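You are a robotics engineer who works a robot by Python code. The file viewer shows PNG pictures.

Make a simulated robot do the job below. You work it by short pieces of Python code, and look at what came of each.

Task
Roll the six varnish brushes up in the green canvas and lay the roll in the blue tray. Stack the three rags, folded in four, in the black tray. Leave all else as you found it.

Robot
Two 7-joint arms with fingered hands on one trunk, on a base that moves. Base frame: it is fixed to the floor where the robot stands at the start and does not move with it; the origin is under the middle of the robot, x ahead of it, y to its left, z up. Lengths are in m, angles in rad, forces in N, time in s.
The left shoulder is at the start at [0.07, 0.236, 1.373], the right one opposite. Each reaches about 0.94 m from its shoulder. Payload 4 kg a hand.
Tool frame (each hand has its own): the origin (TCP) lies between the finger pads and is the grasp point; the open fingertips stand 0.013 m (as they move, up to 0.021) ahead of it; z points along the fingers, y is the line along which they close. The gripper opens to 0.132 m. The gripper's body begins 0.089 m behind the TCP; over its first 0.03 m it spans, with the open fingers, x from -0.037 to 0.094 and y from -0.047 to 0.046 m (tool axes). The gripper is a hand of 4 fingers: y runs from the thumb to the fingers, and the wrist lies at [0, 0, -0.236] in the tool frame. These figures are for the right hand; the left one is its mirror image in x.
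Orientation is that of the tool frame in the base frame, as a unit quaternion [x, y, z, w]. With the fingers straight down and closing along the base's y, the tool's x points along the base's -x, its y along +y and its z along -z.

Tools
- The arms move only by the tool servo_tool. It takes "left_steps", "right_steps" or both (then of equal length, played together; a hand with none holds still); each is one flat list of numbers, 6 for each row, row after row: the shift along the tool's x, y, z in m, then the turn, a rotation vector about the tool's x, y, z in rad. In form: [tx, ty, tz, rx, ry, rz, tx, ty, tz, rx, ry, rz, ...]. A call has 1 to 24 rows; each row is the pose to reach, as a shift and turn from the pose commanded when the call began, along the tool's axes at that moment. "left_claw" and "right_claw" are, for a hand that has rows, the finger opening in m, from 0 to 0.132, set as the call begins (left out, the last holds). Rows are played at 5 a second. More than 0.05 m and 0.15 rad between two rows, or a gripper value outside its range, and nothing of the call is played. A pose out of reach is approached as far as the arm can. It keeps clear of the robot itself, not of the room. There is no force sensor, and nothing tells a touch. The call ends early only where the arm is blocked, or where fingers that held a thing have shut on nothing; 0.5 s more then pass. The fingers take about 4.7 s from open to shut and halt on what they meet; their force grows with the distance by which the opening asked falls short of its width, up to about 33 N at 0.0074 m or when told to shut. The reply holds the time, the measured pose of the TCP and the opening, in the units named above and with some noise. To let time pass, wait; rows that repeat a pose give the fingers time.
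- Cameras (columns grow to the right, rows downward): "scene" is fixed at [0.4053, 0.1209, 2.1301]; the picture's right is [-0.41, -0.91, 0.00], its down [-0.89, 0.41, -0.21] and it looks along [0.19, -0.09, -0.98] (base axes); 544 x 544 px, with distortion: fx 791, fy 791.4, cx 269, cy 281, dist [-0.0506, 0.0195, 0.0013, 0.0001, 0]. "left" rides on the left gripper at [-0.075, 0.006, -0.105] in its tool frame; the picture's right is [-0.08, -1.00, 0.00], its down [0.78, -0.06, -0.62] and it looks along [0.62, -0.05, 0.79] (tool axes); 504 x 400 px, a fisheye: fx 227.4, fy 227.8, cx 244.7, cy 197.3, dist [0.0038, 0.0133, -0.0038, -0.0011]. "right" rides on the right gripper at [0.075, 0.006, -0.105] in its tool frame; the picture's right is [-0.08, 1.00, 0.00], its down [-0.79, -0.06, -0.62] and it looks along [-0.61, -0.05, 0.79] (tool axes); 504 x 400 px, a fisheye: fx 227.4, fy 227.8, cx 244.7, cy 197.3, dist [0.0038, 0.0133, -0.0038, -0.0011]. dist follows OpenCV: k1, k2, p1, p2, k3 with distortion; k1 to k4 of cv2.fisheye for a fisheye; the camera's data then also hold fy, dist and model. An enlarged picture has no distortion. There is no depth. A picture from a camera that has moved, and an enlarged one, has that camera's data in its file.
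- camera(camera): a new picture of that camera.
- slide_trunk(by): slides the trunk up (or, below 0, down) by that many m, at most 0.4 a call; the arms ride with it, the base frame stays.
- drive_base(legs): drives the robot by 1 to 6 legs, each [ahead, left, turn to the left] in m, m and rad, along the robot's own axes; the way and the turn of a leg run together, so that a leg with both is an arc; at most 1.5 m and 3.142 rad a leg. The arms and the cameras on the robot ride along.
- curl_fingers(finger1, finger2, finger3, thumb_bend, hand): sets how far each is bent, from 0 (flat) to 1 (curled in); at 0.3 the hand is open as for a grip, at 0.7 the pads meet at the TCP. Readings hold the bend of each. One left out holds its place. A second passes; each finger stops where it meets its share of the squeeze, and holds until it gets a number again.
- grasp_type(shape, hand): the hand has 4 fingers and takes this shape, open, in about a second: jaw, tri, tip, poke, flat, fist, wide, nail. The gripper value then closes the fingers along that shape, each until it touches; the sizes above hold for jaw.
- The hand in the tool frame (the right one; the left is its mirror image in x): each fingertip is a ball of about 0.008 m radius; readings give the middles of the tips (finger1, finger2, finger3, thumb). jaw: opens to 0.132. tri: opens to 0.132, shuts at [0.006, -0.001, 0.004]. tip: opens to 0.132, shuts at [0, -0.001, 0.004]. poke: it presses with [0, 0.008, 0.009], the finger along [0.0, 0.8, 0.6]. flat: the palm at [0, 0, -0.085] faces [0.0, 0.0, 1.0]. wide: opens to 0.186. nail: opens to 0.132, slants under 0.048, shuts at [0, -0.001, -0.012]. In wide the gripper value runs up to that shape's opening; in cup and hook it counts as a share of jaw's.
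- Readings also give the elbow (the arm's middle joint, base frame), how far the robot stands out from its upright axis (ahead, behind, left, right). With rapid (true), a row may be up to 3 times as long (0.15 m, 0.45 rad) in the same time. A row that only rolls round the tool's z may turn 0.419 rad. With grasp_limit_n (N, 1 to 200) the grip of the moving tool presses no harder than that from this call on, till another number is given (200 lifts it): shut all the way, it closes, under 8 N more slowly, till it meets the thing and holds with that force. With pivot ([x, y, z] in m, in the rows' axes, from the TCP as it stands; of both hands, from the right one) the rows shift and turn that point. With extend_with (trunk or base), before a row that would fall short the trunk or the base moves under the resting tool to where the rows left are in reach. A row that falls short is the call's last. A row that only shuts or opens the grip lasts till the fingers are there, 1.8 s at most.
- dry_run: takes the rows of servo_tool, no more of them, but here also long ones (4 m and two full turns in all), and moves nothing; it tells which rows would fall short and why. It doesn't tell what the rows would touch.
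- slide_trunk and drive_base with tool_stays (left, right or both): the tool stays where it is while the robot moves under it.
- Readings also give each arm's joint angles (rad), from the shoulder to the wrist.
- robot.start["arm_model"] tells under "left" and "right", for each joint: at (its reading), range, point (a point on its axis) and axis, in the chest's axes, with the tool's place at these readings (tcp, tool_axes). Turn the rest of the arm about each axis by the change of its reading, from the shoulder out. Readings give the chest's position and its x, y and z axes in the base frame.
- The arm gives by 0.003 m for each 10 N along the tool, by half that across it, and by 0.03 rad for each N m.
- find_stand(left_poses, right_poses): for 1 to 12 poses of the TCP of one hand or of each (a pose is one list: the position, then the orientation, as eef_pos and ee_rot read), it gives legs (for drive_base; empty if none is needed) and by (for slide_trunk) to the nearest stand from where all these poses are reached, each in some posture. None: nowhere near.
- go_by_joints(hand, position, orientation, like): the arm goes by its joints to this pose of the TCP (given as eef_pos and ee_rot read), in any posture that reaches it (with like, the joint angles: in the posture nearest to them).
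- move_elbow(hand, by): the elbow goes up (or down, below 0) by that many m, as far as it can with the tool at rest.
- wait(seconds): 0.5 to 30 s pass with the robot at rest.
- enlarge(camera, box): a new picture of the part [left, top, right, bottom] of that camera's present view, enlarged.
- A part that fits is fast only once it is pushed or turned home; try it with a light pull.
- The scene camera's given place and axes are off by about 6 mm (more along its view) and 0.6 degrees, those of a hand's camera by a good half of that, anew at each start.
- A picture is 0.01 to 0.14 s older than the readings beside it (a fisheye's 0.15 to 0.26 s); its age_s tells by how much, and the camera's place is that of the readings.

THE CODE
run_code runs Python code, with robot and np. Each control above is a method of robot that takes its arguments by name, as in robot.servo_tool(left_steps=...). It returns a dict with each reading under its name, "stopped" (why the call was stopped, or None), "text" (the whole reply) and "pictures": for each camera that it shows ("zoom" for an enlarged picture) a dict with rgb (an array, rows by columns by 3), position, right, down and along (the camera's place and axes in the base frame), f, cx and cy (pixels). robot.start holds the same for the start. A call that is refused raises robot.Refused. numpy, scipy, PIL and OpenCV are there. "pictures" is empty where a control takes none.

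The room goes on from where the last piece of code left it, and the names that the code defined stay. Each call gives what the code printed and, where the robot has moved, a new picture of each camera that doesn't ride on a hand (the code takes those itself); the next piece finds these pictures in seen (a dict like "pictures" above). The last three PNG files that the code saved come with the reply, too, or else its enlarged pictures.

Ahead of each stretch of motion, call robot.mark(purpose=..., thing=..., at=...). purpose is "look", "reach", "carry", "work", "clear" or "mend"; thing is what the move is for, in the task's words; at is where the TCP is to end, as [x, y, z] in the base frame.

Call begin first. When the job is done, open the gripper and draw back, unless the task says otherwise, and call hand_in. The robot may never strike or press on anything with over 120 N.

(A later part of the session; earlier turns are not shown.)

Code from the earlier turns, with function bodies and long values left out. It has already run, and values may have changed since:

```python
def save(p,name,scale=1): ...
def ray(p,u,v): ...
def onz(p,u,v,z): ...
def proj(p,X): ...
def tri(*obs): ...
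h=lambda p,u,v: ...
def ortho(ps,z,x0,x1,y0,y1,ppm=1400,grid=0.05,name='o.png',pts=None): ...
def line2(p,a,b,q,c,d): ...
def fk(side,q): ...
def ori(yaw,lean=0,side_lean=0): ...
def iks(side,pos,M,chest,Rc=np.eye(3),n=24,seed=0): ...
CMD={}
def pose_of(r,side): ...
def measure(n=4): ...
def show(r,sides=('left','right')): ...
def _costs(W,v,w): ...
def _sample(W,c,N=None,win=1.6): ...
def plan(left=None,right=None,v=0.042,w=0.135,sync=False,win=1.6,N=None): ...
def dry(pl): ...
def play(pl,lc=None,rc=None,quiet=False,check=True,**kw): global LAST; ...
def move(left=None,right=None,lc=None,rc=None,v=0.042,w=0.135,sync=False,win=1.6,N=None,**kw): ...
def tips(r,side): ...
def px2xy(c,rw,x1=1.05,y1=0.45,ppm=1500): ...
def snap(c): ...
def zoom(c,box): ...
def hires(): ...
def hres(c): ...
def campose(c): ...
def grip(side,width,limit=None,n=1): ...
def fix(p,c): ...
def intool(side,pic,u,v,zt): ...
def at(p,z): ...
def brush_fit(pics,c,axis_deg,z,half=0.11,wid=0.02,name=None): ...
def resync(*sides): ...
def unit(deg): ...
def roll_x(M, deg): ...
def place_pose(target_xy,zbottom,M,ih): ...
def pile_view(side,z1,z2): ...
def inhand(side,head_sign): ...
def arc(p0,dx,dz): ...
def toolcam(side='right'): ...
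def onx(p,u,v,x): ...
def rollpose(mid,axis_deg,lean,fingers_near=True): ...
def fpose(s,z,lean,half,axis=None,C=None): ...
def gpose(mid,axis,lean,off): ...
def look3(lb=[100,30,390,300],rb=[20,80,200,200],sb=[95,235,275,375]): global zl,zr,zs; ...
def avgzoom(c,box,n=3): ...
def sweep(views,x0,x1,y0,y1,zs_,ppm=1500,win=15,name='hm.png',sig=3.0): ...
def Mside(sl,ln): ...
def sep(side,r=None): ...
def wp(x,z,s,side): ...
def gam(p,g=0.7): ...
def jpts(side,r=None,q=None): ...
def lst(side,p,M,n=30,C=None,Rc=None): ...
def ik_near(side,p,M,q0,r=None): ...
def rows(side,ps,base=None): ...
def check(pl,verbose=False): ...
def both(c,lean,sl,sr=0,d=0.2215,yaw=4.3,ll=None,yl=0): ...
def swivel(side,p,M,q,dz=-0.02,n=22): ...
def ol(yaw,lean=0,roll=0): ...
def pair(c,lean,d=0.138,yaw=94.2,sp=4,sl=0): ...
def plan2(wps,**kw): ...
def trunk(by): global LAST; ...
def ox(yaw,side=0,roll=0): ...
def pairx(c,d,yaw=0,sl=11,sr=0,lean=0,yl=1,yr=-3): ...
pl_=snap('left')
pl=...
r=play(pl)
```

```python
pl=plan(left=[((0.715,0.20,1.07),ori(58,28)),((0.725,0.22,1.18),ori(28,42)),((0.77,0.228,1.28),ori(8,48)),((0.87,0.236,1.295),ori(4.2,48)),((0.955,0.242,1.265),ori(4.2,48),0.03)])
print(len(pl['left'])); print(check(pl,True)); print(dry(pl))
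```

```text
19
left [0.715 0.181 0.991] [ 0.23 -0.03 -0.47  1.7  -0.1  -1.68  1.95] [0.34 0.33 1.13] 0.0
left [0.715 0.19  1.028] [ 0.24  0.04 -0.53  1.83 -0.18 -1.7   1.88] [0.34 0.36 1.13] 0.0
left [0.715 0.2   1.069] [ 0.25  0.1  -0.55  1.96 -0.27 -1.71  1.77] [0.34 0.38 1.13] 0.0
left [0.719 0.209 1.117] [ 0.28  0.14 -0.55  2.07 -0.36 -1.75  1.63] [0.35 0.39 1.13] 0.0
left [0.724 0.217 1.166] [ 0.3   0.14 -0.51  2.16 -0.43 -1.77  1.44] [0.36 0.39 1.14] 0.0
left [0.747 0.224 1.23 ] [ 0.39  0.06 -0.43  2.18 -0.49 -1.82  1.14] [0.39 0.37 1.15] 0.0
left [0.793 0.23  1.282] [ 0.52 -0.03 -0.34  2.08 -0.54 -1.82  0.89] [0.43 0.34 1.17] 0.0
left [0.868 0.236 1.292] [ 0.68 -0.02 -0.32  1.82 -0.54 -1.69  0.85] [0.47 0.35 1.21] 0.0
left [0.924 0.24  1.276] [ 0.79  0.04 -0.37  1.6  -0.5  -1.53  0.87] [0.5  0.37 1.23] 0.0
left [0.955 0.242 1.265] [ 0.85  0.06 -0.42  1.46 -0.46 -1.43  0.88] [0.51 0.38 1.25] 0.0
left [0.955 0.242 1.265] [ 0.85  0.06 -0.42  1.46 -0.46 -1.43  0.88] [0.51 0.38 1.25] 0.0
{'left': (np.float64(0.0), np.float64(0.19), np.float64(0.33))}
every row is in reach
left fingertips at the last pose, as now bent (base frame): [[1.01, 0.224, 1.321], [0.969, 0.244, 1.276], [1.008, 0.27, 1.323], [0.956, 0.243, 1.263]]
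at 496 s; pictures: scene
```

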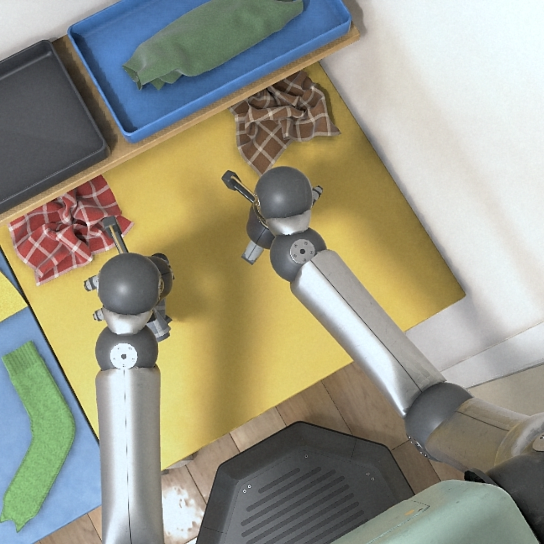

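```python
robot.mark(purpose='carry',thing='grey rag to the black tray',at=[0.955,0.242,1.265])
r=play(pl); print(sep('left'))
pl_=snap('left'); save(pl_,'l.png',2); save(zoom('scene',[0,0,240,240]),'s.png',2)
ortho(pl_,1.128,0.80,1.10,0.10,0.42,ppm=3000,grid=0.02,name='o.png')
```

```text
t 500.5 stopped None
  left [0.9546, 0.2424, 1.265] err mm [-0.4  0.4  0. ] rot 0.007 w 0.0039 elbow [0.509, 0.38, 1.2488] q [0.848, 0.066, -0.419, 1.482, -0.508, -1.447, 0.93]
0.0194
at 501 s; pictures: scene, l.png, s.png, o.png
```

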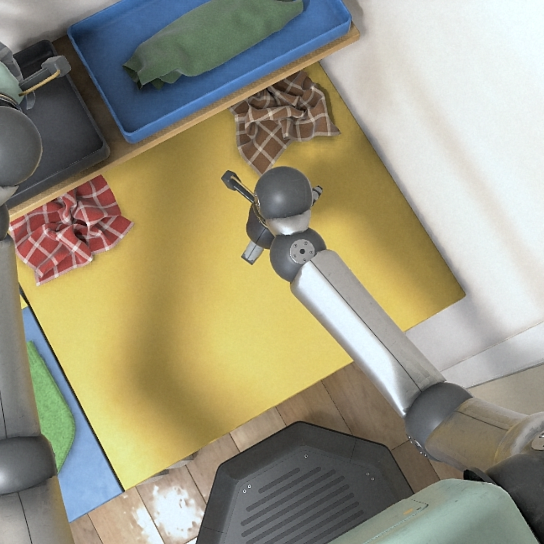

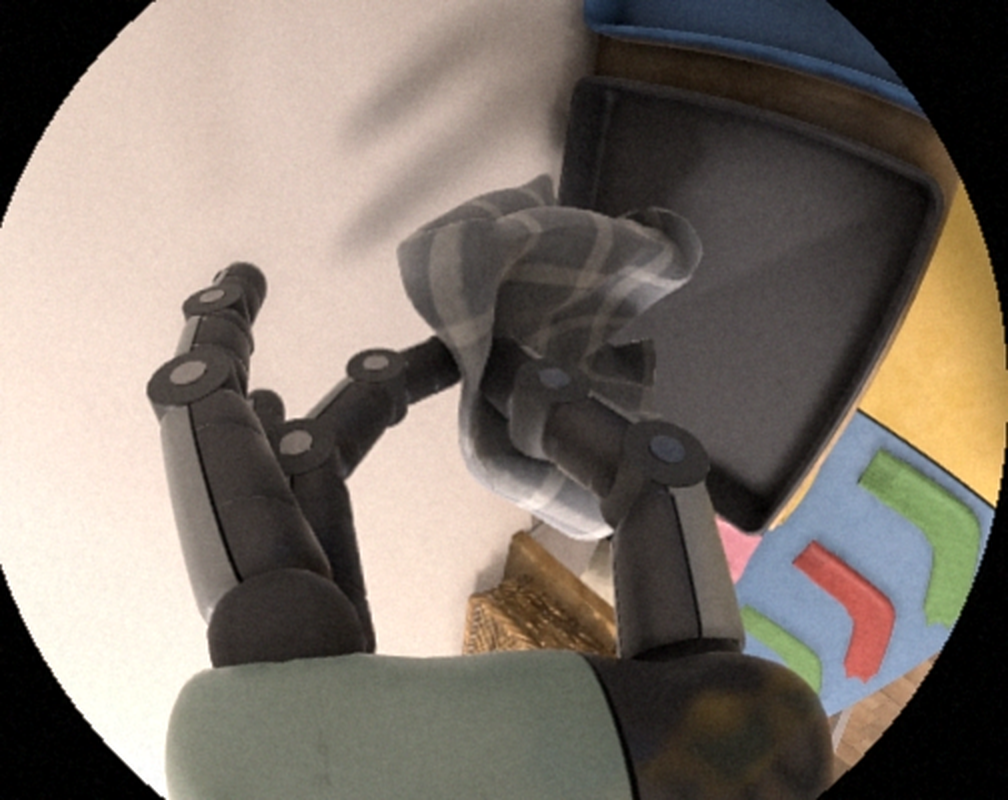

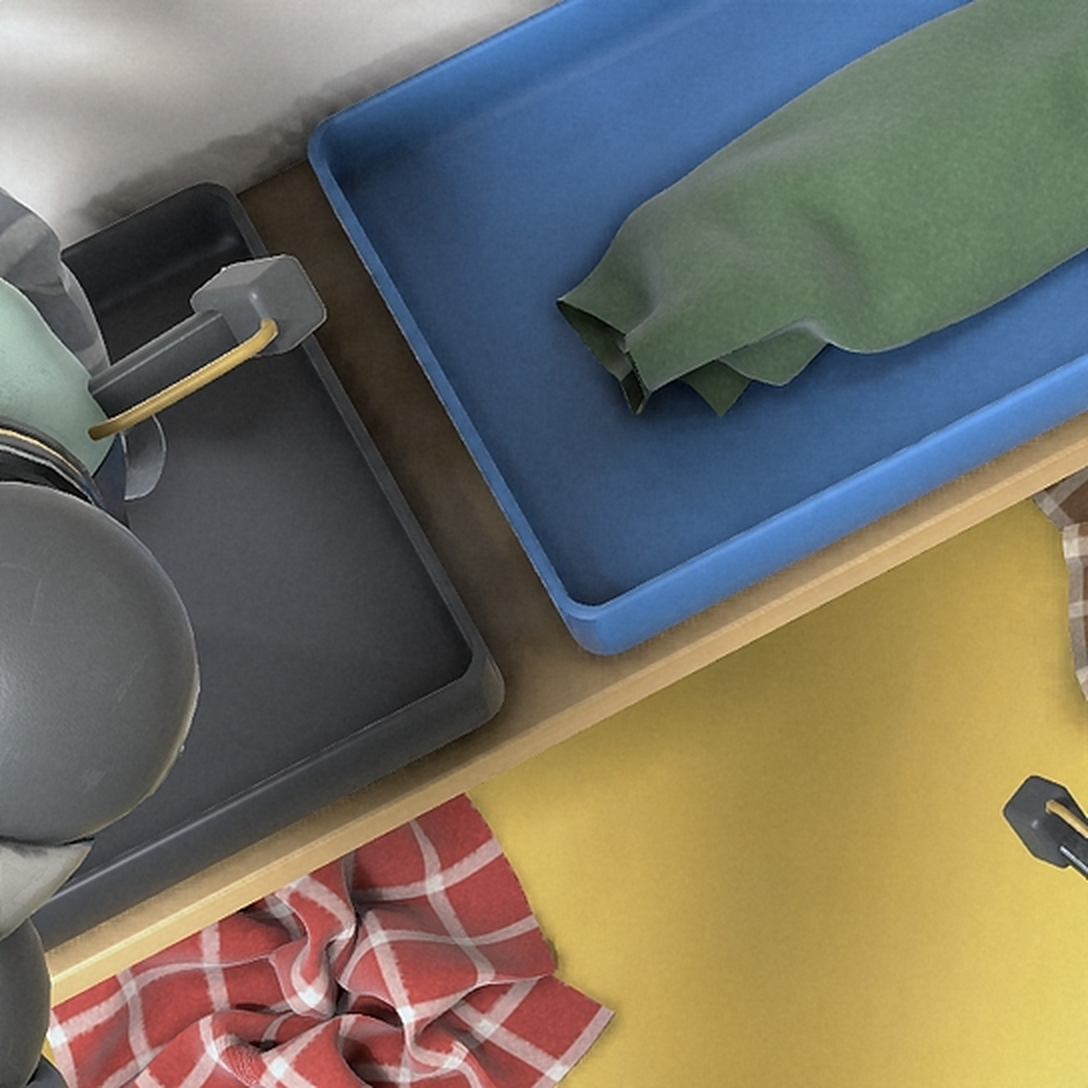

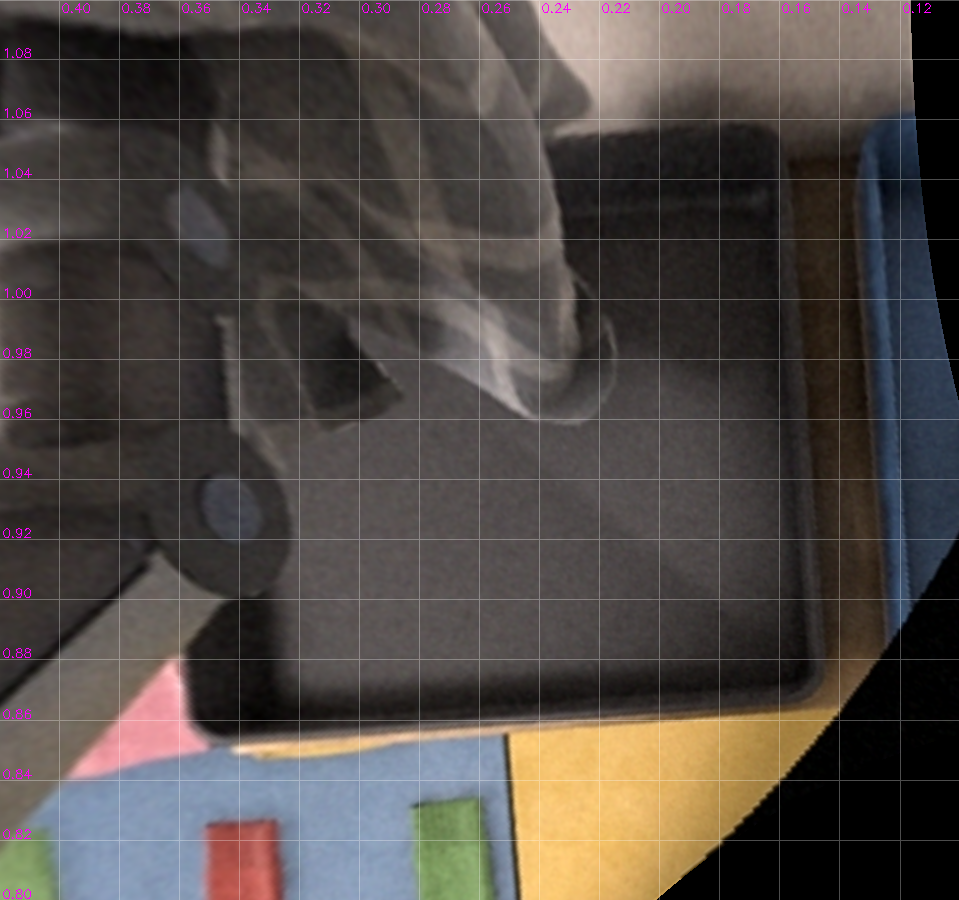

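```python
zs=avgzoom('scene',[0,30,120,150],3); save(gam(zs,0.7),'s.png',2)
zl=avgzoom('left',[190,70,370,290],3); save(gam(zl,0.7),'l.png',2)
```

```text
at 503 s; pictures: s.png, l.png
```

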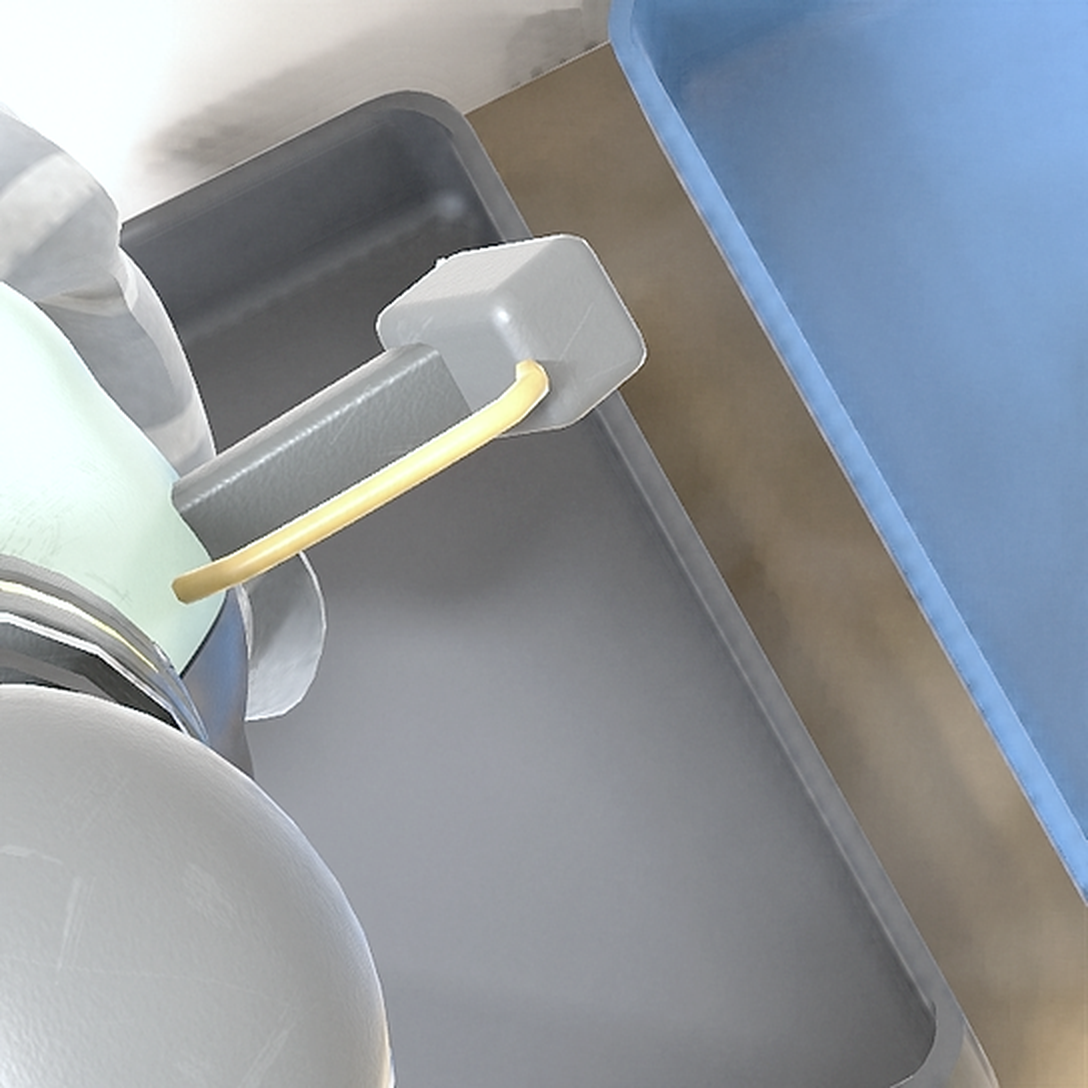

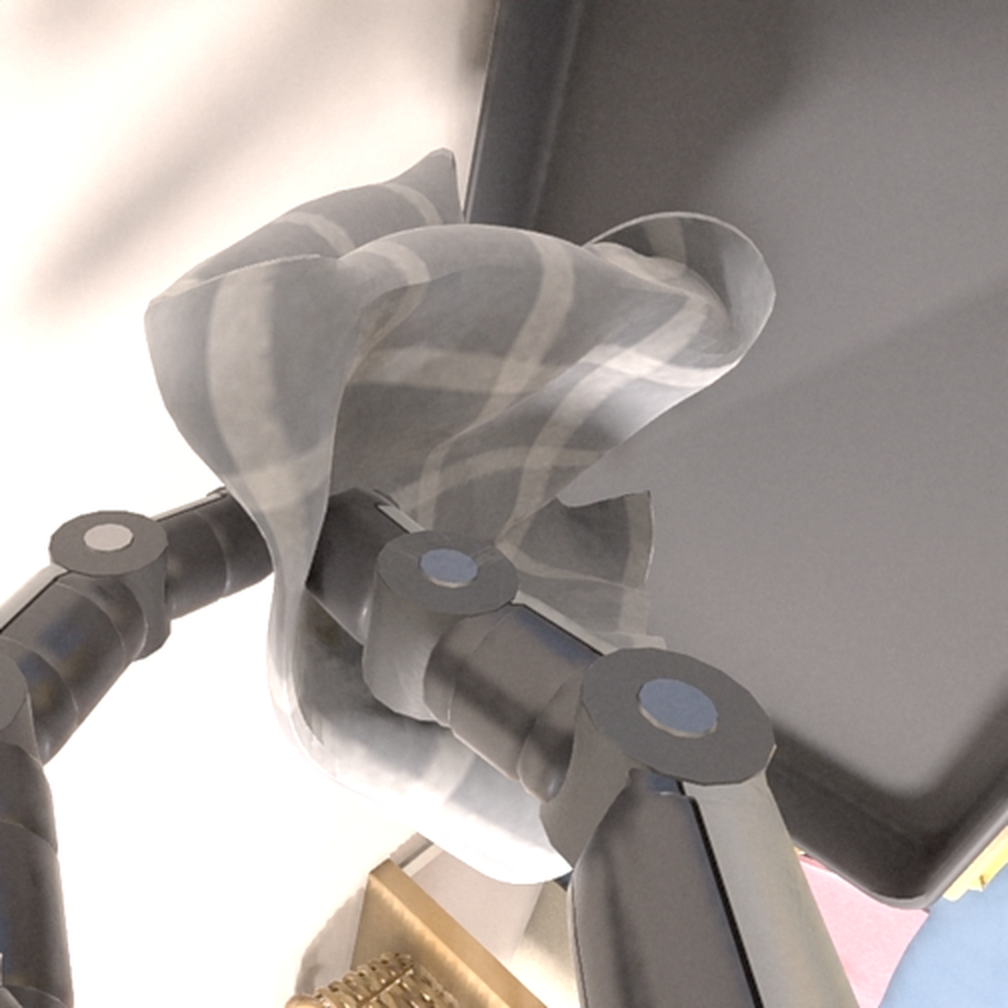

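```python
print(tri(h(zl,772,295),h(zs,300,700)))
robot.mark(purpose='carry',thing='grey rag into the black tray',at=[0.892,0.232,1.152])
pl=plan(left=[((0.984,0.240,1.232),ori(4.2,48),0.016),((0.935,0.236,1.200),ori(4.2,45),0.02),((0.902,0.233,1.172),ori(4.2,38),0.016),((0.892,0.232,1.154),ori(4.2,32),0.012)])
print(len(pl['left']),check(pl,False))
r=play(pl); print(sep('left'))
zl=avgzoom('left',[60,0,400,300],2); save(gam(zl,0.75),'l.png',2); save(gam(zoom('scene',[0,20,200,220]),0.75),'s.png',2)
```

```text
(array([0.9514, 0.2193, 1.156 ]), [0.0022, 0.0022])
12 {'left': (np.float64(0.0), np.float64(0.35), np.float64(0.34))}
t 506.1 stopped None
  left [0.892, 0.2326, 1.1549] err mm [0.  0.6 0.9] rot 0.003 w 0.0039 elbow [0.4701, 0.3399, 1.2041] q [0.667, -0.052, -0.281, 1.485, -0.56, -1.607, 0.845]
0.0196
at 506 s; pictures: scene, l.png, s.png
```

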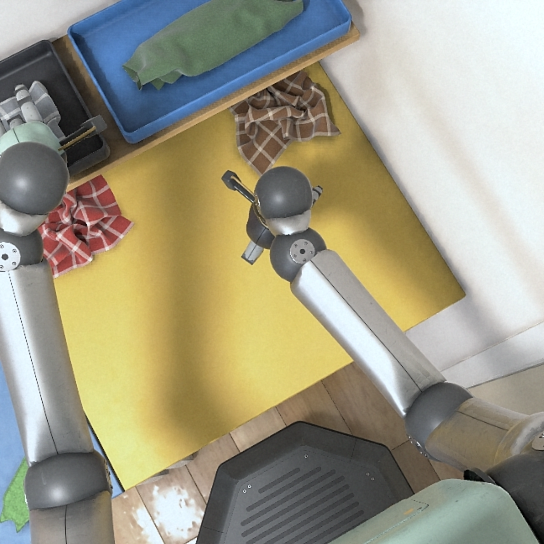

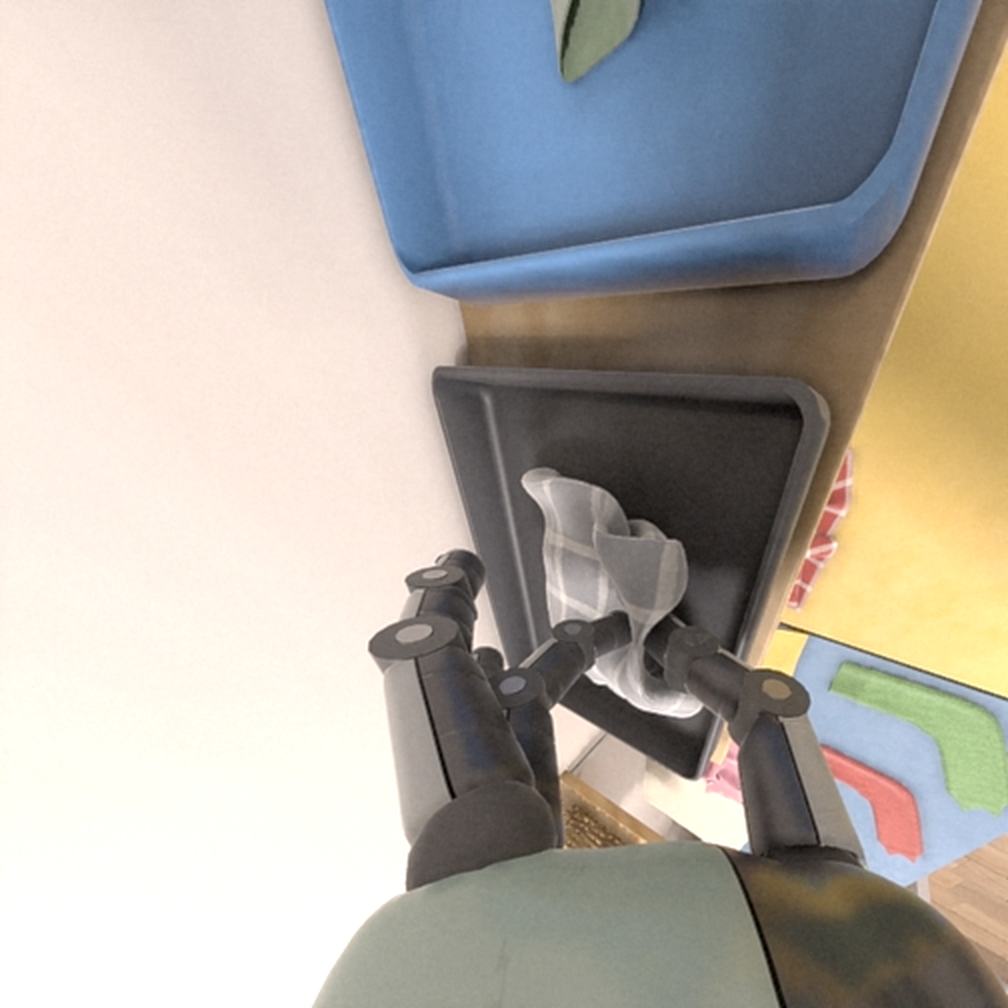

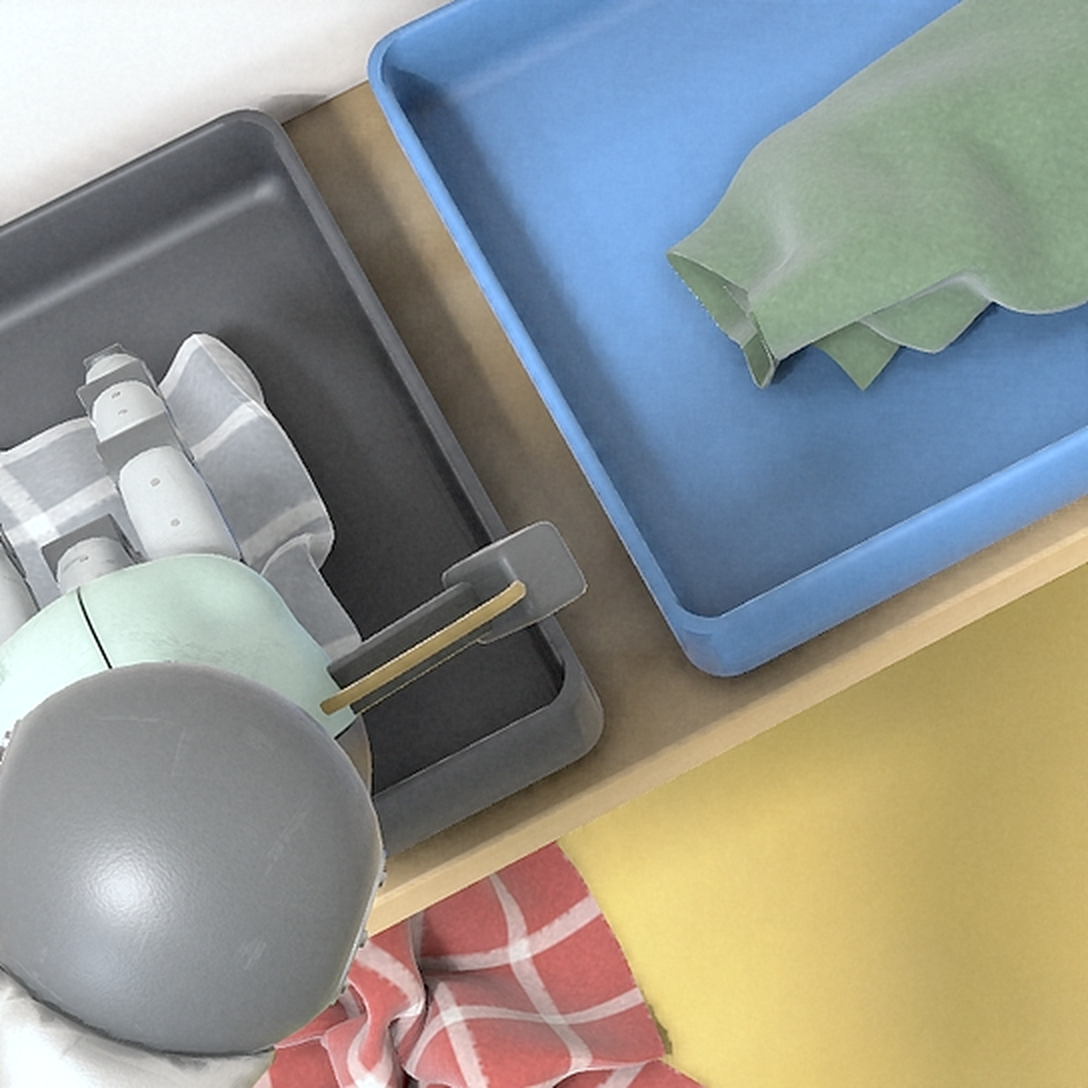

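```python
robot.mark(purpose='carry',thing='grey rag into the black tray',at=[0.897,0.230,1.136])
r=move(left=[((0.897,0.230,1.136),ori(4.2,23),0.008)])
zl=avgzoom('left',[150,60,330,280],2); save(gam(zl,0.7),'l0.png',2)
robot.mark(purpose='clear',thing='grey rag in the black tray',at=[0.84,0.23,1.225])
r=move(left=[((0.897,0.230,1.139),None,0.001,3),((0.893,0.230,1.17),ori(4.2,25),0.012),((0.84,0.23,1.225),ori(4.2,38),0.025)],lc=0.026)
zl=avgzoom('left',[130,40,370,280],2); save(gam(zl,0.7),'l.png',2); save(gam(avgzoom('scene',[0,30,160,190],2),0.75),'s.png',2)
```

```text
t 507.3 stopped None
  left [0.8965, 0.2296, 1.1369] err mm [-0.5 -0.4  0.9] rot 0.003 w 0.0039 elbow [0.489, 0.3181, 1.2252] q [0.74, -0.127, -0.195, 1.307, -0.555, -1.676, 0.78]
t 510.6 stopped None
  left [0.8395, 0.2301, 1.2252] err mm [-0.5  0.1  0.2] rot 0.006 w 0.0255 elbow [0.4479, 0.314, 1.1859] q [0.578, -0.129, -0.209, 1.803, -0.686, -1.794, 0.873]
at 511 s; pictures: scene, l0.png, l.png, s.png
```

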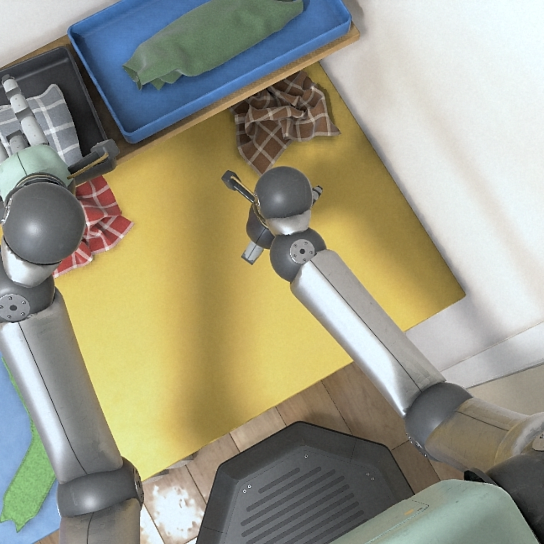

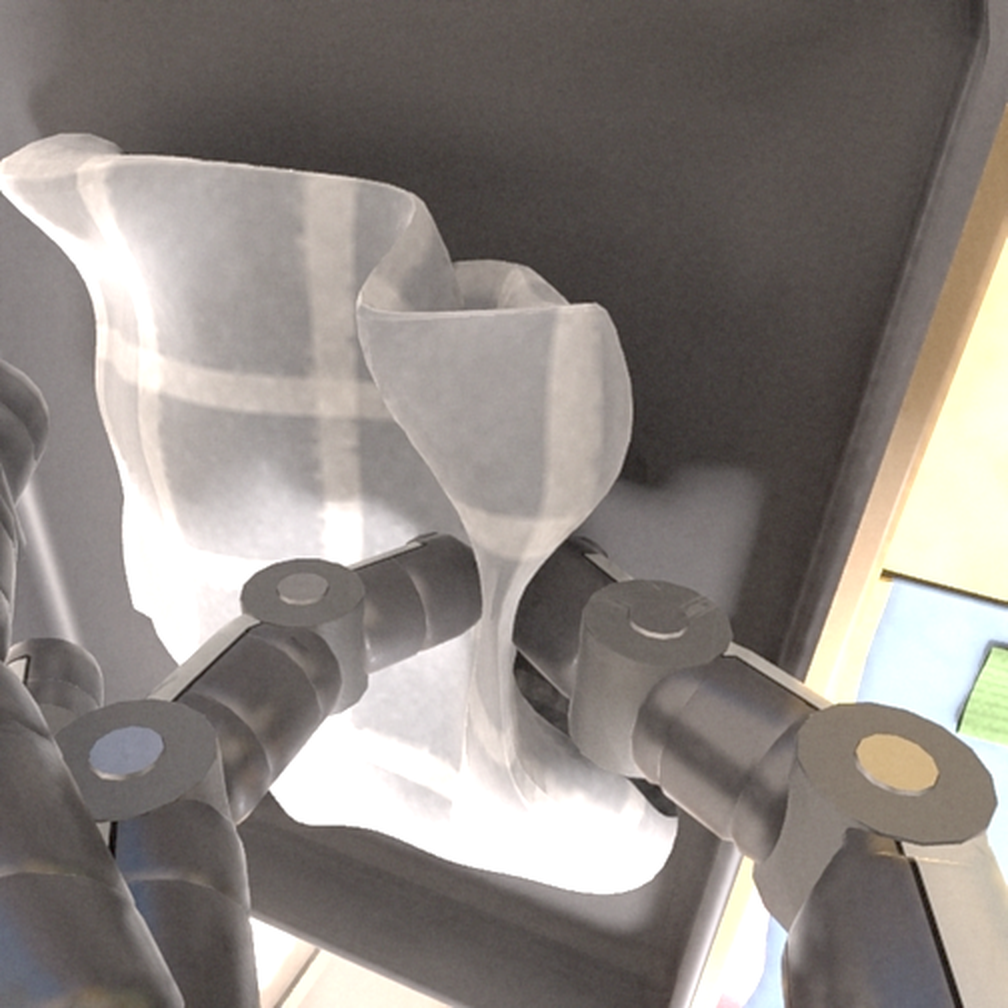

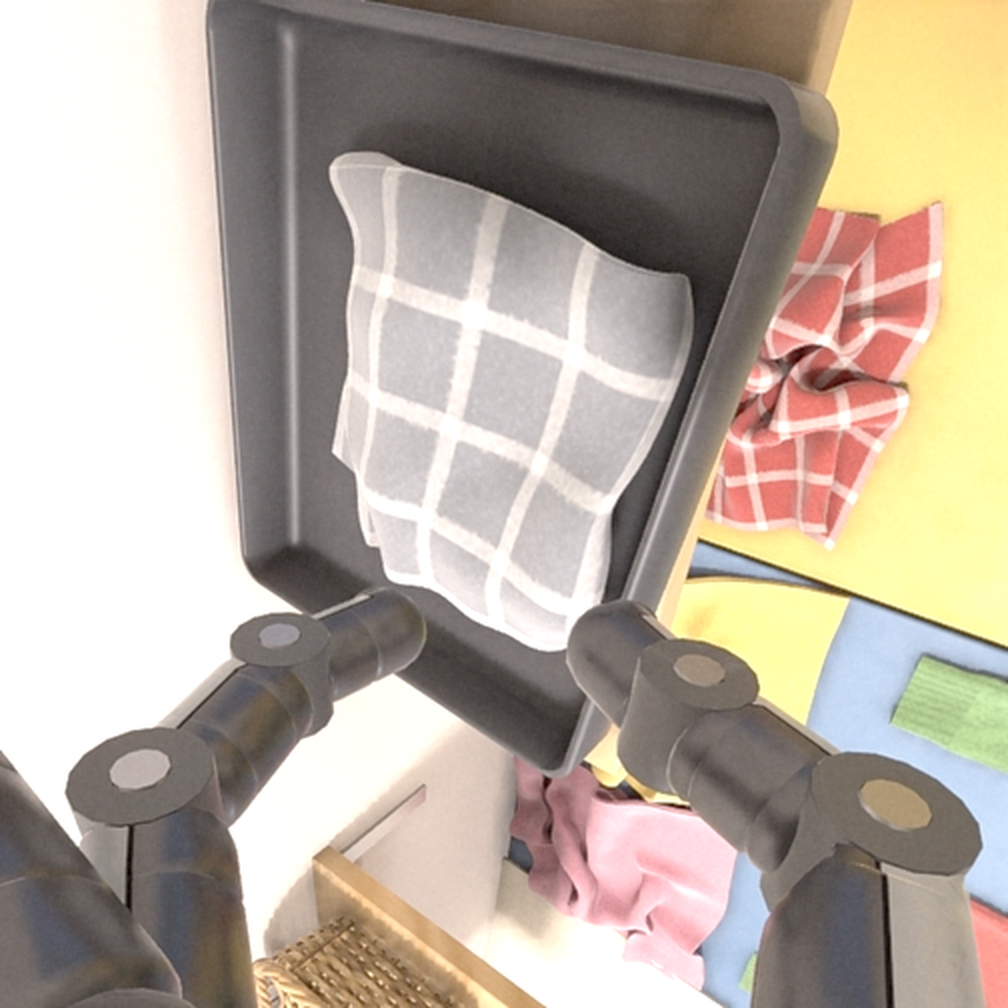

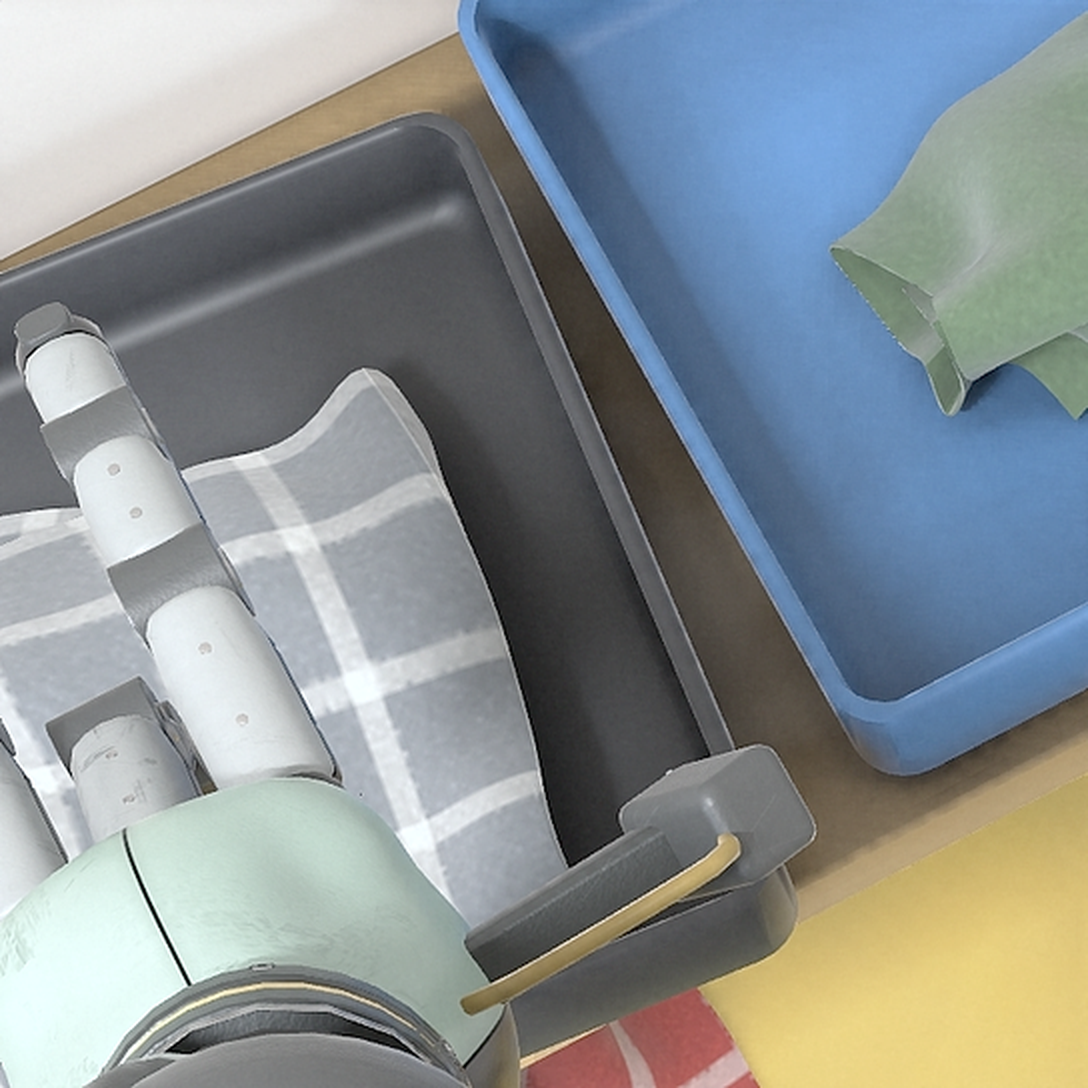

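```python
pl_=snap('left'); ortho([pl_,zl],1.128,0.80,1.10,0.08,0.42,ppm=3000,grid=0.02,name='o.png')
zs=avgzoom('scene',[0,20,200,220],2); ortho([snap('scene'),zs],1.128,0.80,1.10,0.08,0.42,ppm=3000,grid=0.02,name='o2.png')
```

```text
at 511 s; pictures: o.png, o2.png
```

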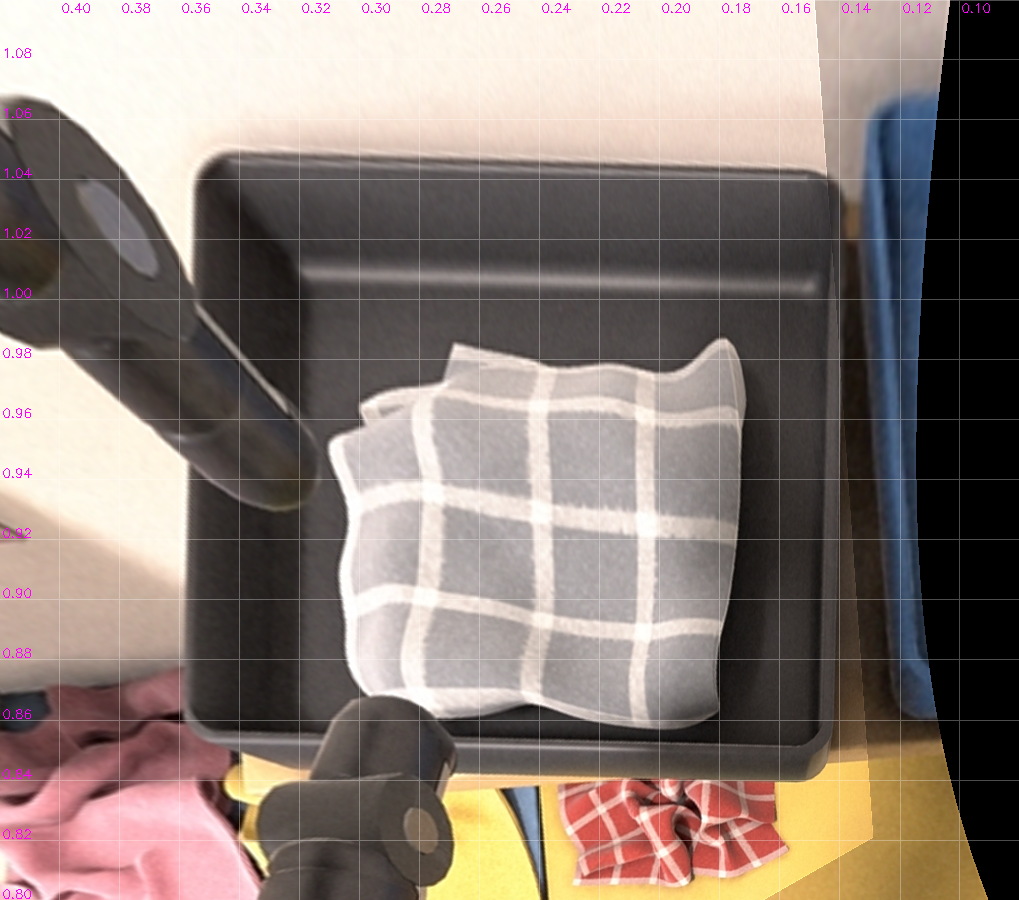

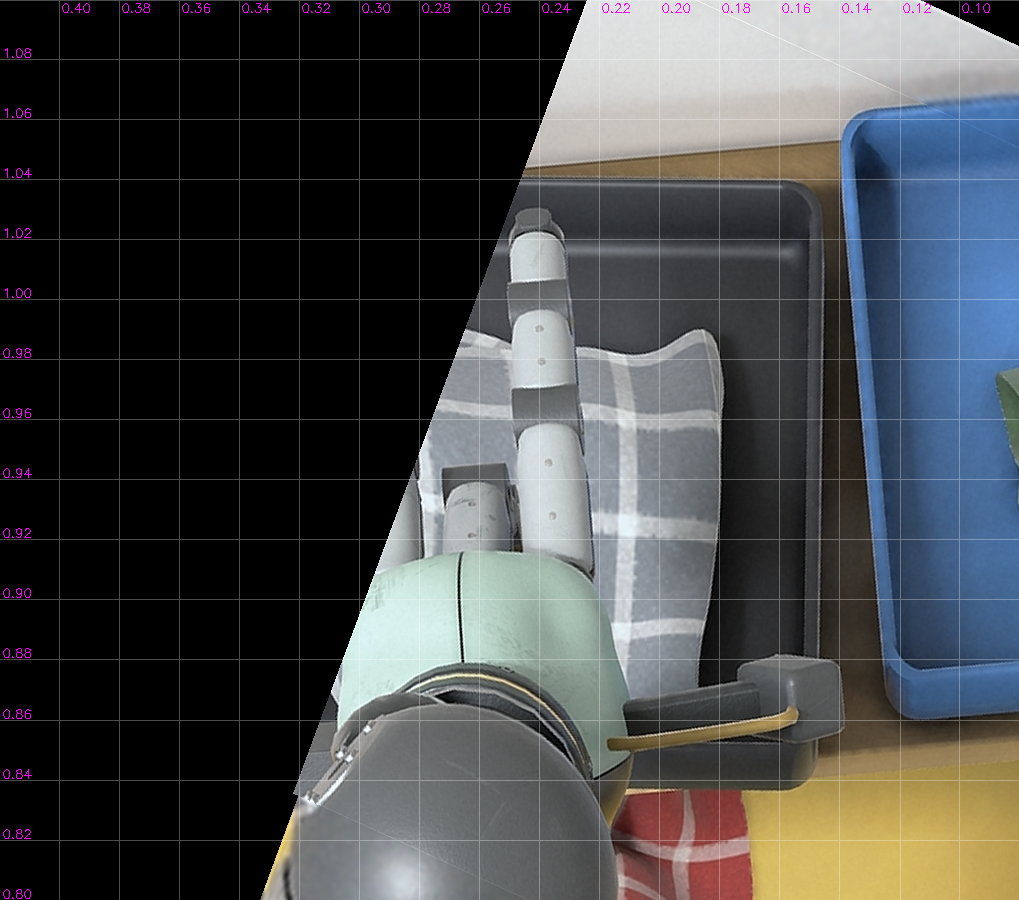

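```python
robot.mark(purpose='mend',thing='black tray, nudge it back',at=[0.8365,0.215,1.103])
M=ori(4.2,50)
pl=plan(left=[((0.795,0.222,1.185),ori(4.2,46),0.03),((0.795,0.215,1.12),M,0.025),((0.812,0.215,1.103),M,0.012)])
print(check(pl,False),dry(pl))
```

```text
{'left': (np.float64(0.0), np.float64(0.25), np.float64(0.32))} every row is in reach
left fingertips at the last pose, as now bent (base frame): [[0.869, 0.196, 1.189], [0.83, 0.216, 1.115], [0.867, 0.242, 1.188], [0.8, 0.214, 1.083]]
at 511 s; pictures: scene
```

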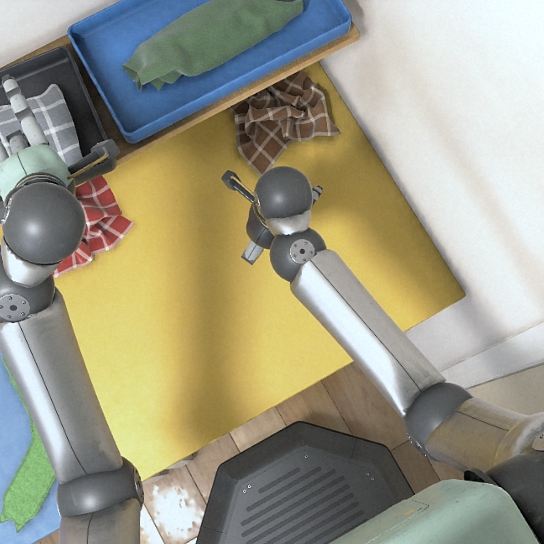

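```python
pl=plan(left=[((0.795,0.222,1.185),ori(4.2,46),0.03),((0.797,0.215,1.12),M,0.025),((0.815,0.215,1.104),M,0.012),((0.8355,0.2165,1.104),M,0.005)])
r=play(pl)
pl_=snap('left'); zl=avgzoom('left',[110,40,330,260],2); save(gam(zl,0.75),'l.png',2)
zs=avgzoom('scene',[0,20,200,220],2); ortho([snap('scene'),zs],1.128,0.80,1.10,0.08,0.42,ppm=3000,grid=0.02,name='o2.png')
```

```text
t 513.6 stopped None
  left [0.8347, 0.2171, 1.1046] err mm [-0.8  0.6  0.6] rot 0.003 w 0.026 elbow [0.4519, 0.4949, 1.23] q [0.744, 0.457, -1.038, 1.791, -0.436, -1.306, 1.515]
at 514 s; pictures: scene, l.png, o2.png
```

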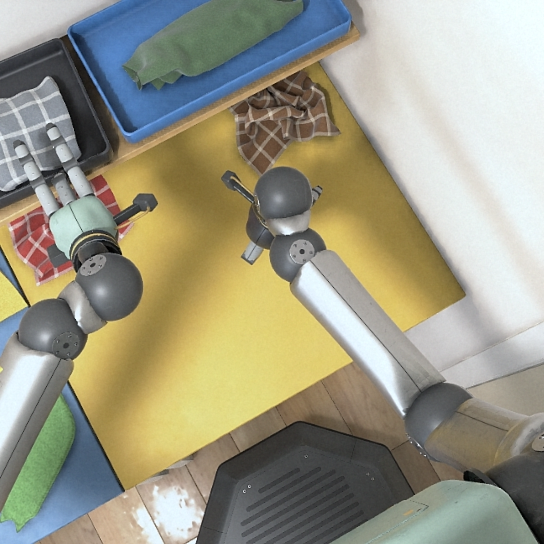

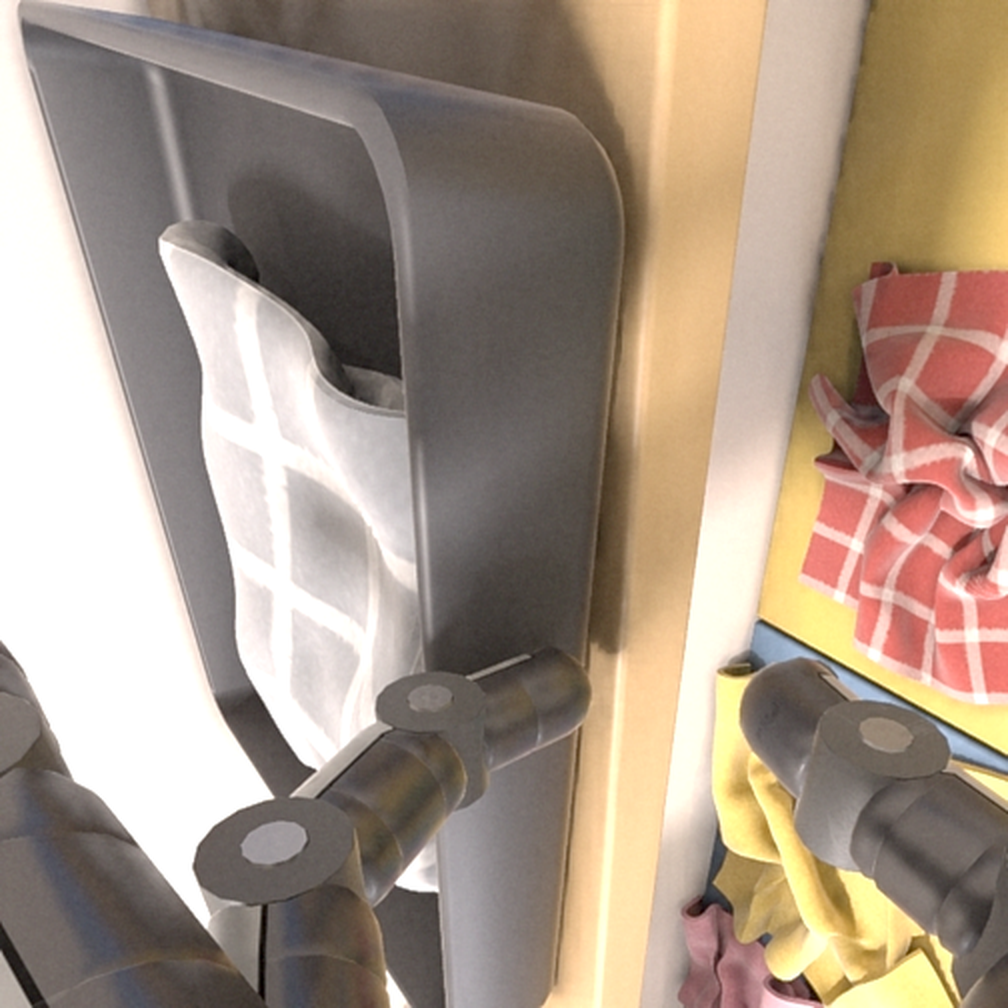

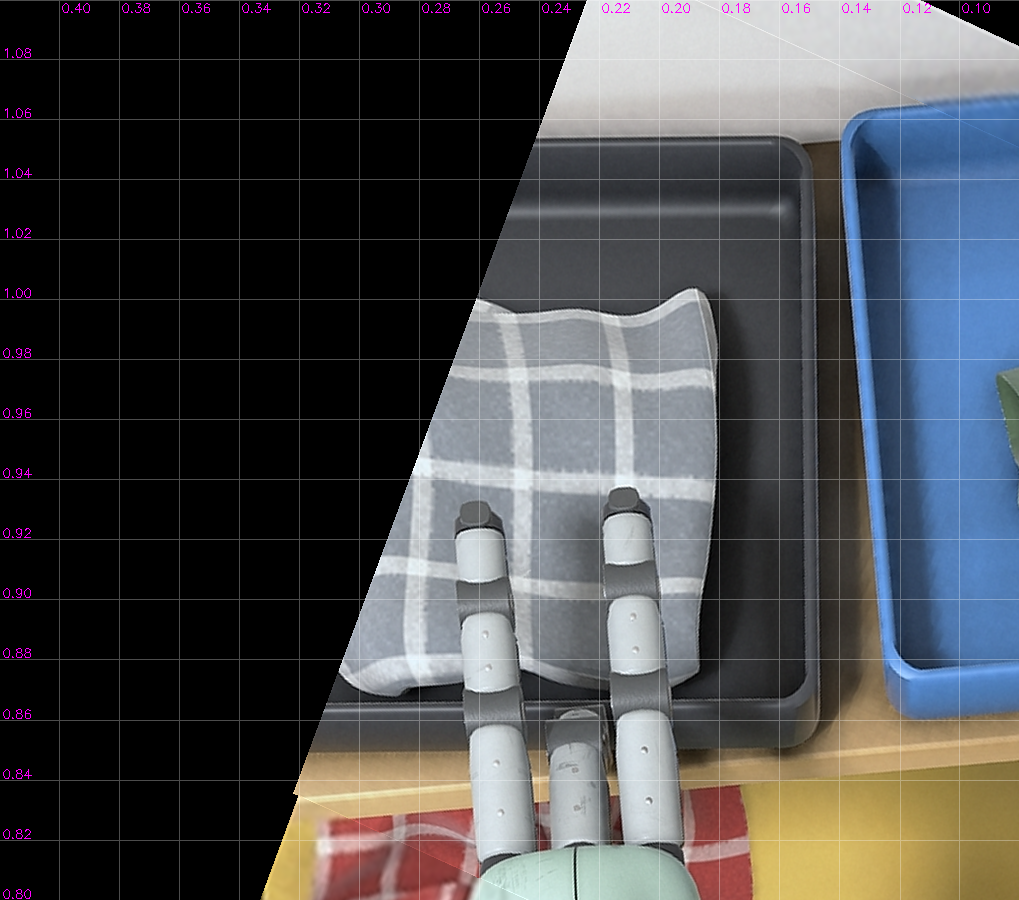

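```python
def uvs(p,X): return proj(p,np.array(X,float))
for nm,(u,v),cands in [('a',(275,460),[(0.937,0.212),(0.975,0.213),(0.941,0.246)]),('b',(280,605),[(0.941,0.246),(0.975,0.247)]),('tip',(165,240),[(1.003,0.188)])]:
    for c in cands:
        uv=uvs(zs,[c[0],c[1],1.128]); print(nm,c,tri(h(zl,u,v),(zs,uv[0],uv[1])))
hs=hires(); ortho(hs,0.803,0.78,1.0,0.12,0.46,ppm=3000,grid=0.02,name='o.png')
ortho([pl_],0.803,0.78,1.08,0.12,0.46,ppm=2600,grid=0.02,name='o2.png')
```

```text
a (0.937, 0.212) (array([0.9385, 0.2108, 1.1265]), [0.0015, 0.0015])
a (0.975, 0.213) (array([0.9785, 0.2194, 1.1164]), [0.006, 0.006])
a (0.941, 0.246) (array([0.9534, 0.2328, 1.1187]), [0.0162, 0.0162])
b (0.941, 0.246) (array([0.9396, 0.2451, 1.1315]), [0.0006, 0.0006])
b (0.975, 0.247) (array([0.9704, 0.2538, 1.1262]), [0.0083, 0.0083])
tip (1.003, 0.188) (array([1.0076, 0.1851, 1.1215]), [0.0035, 0.0035])
at 514 s; pictures: o.png, o2.png
```

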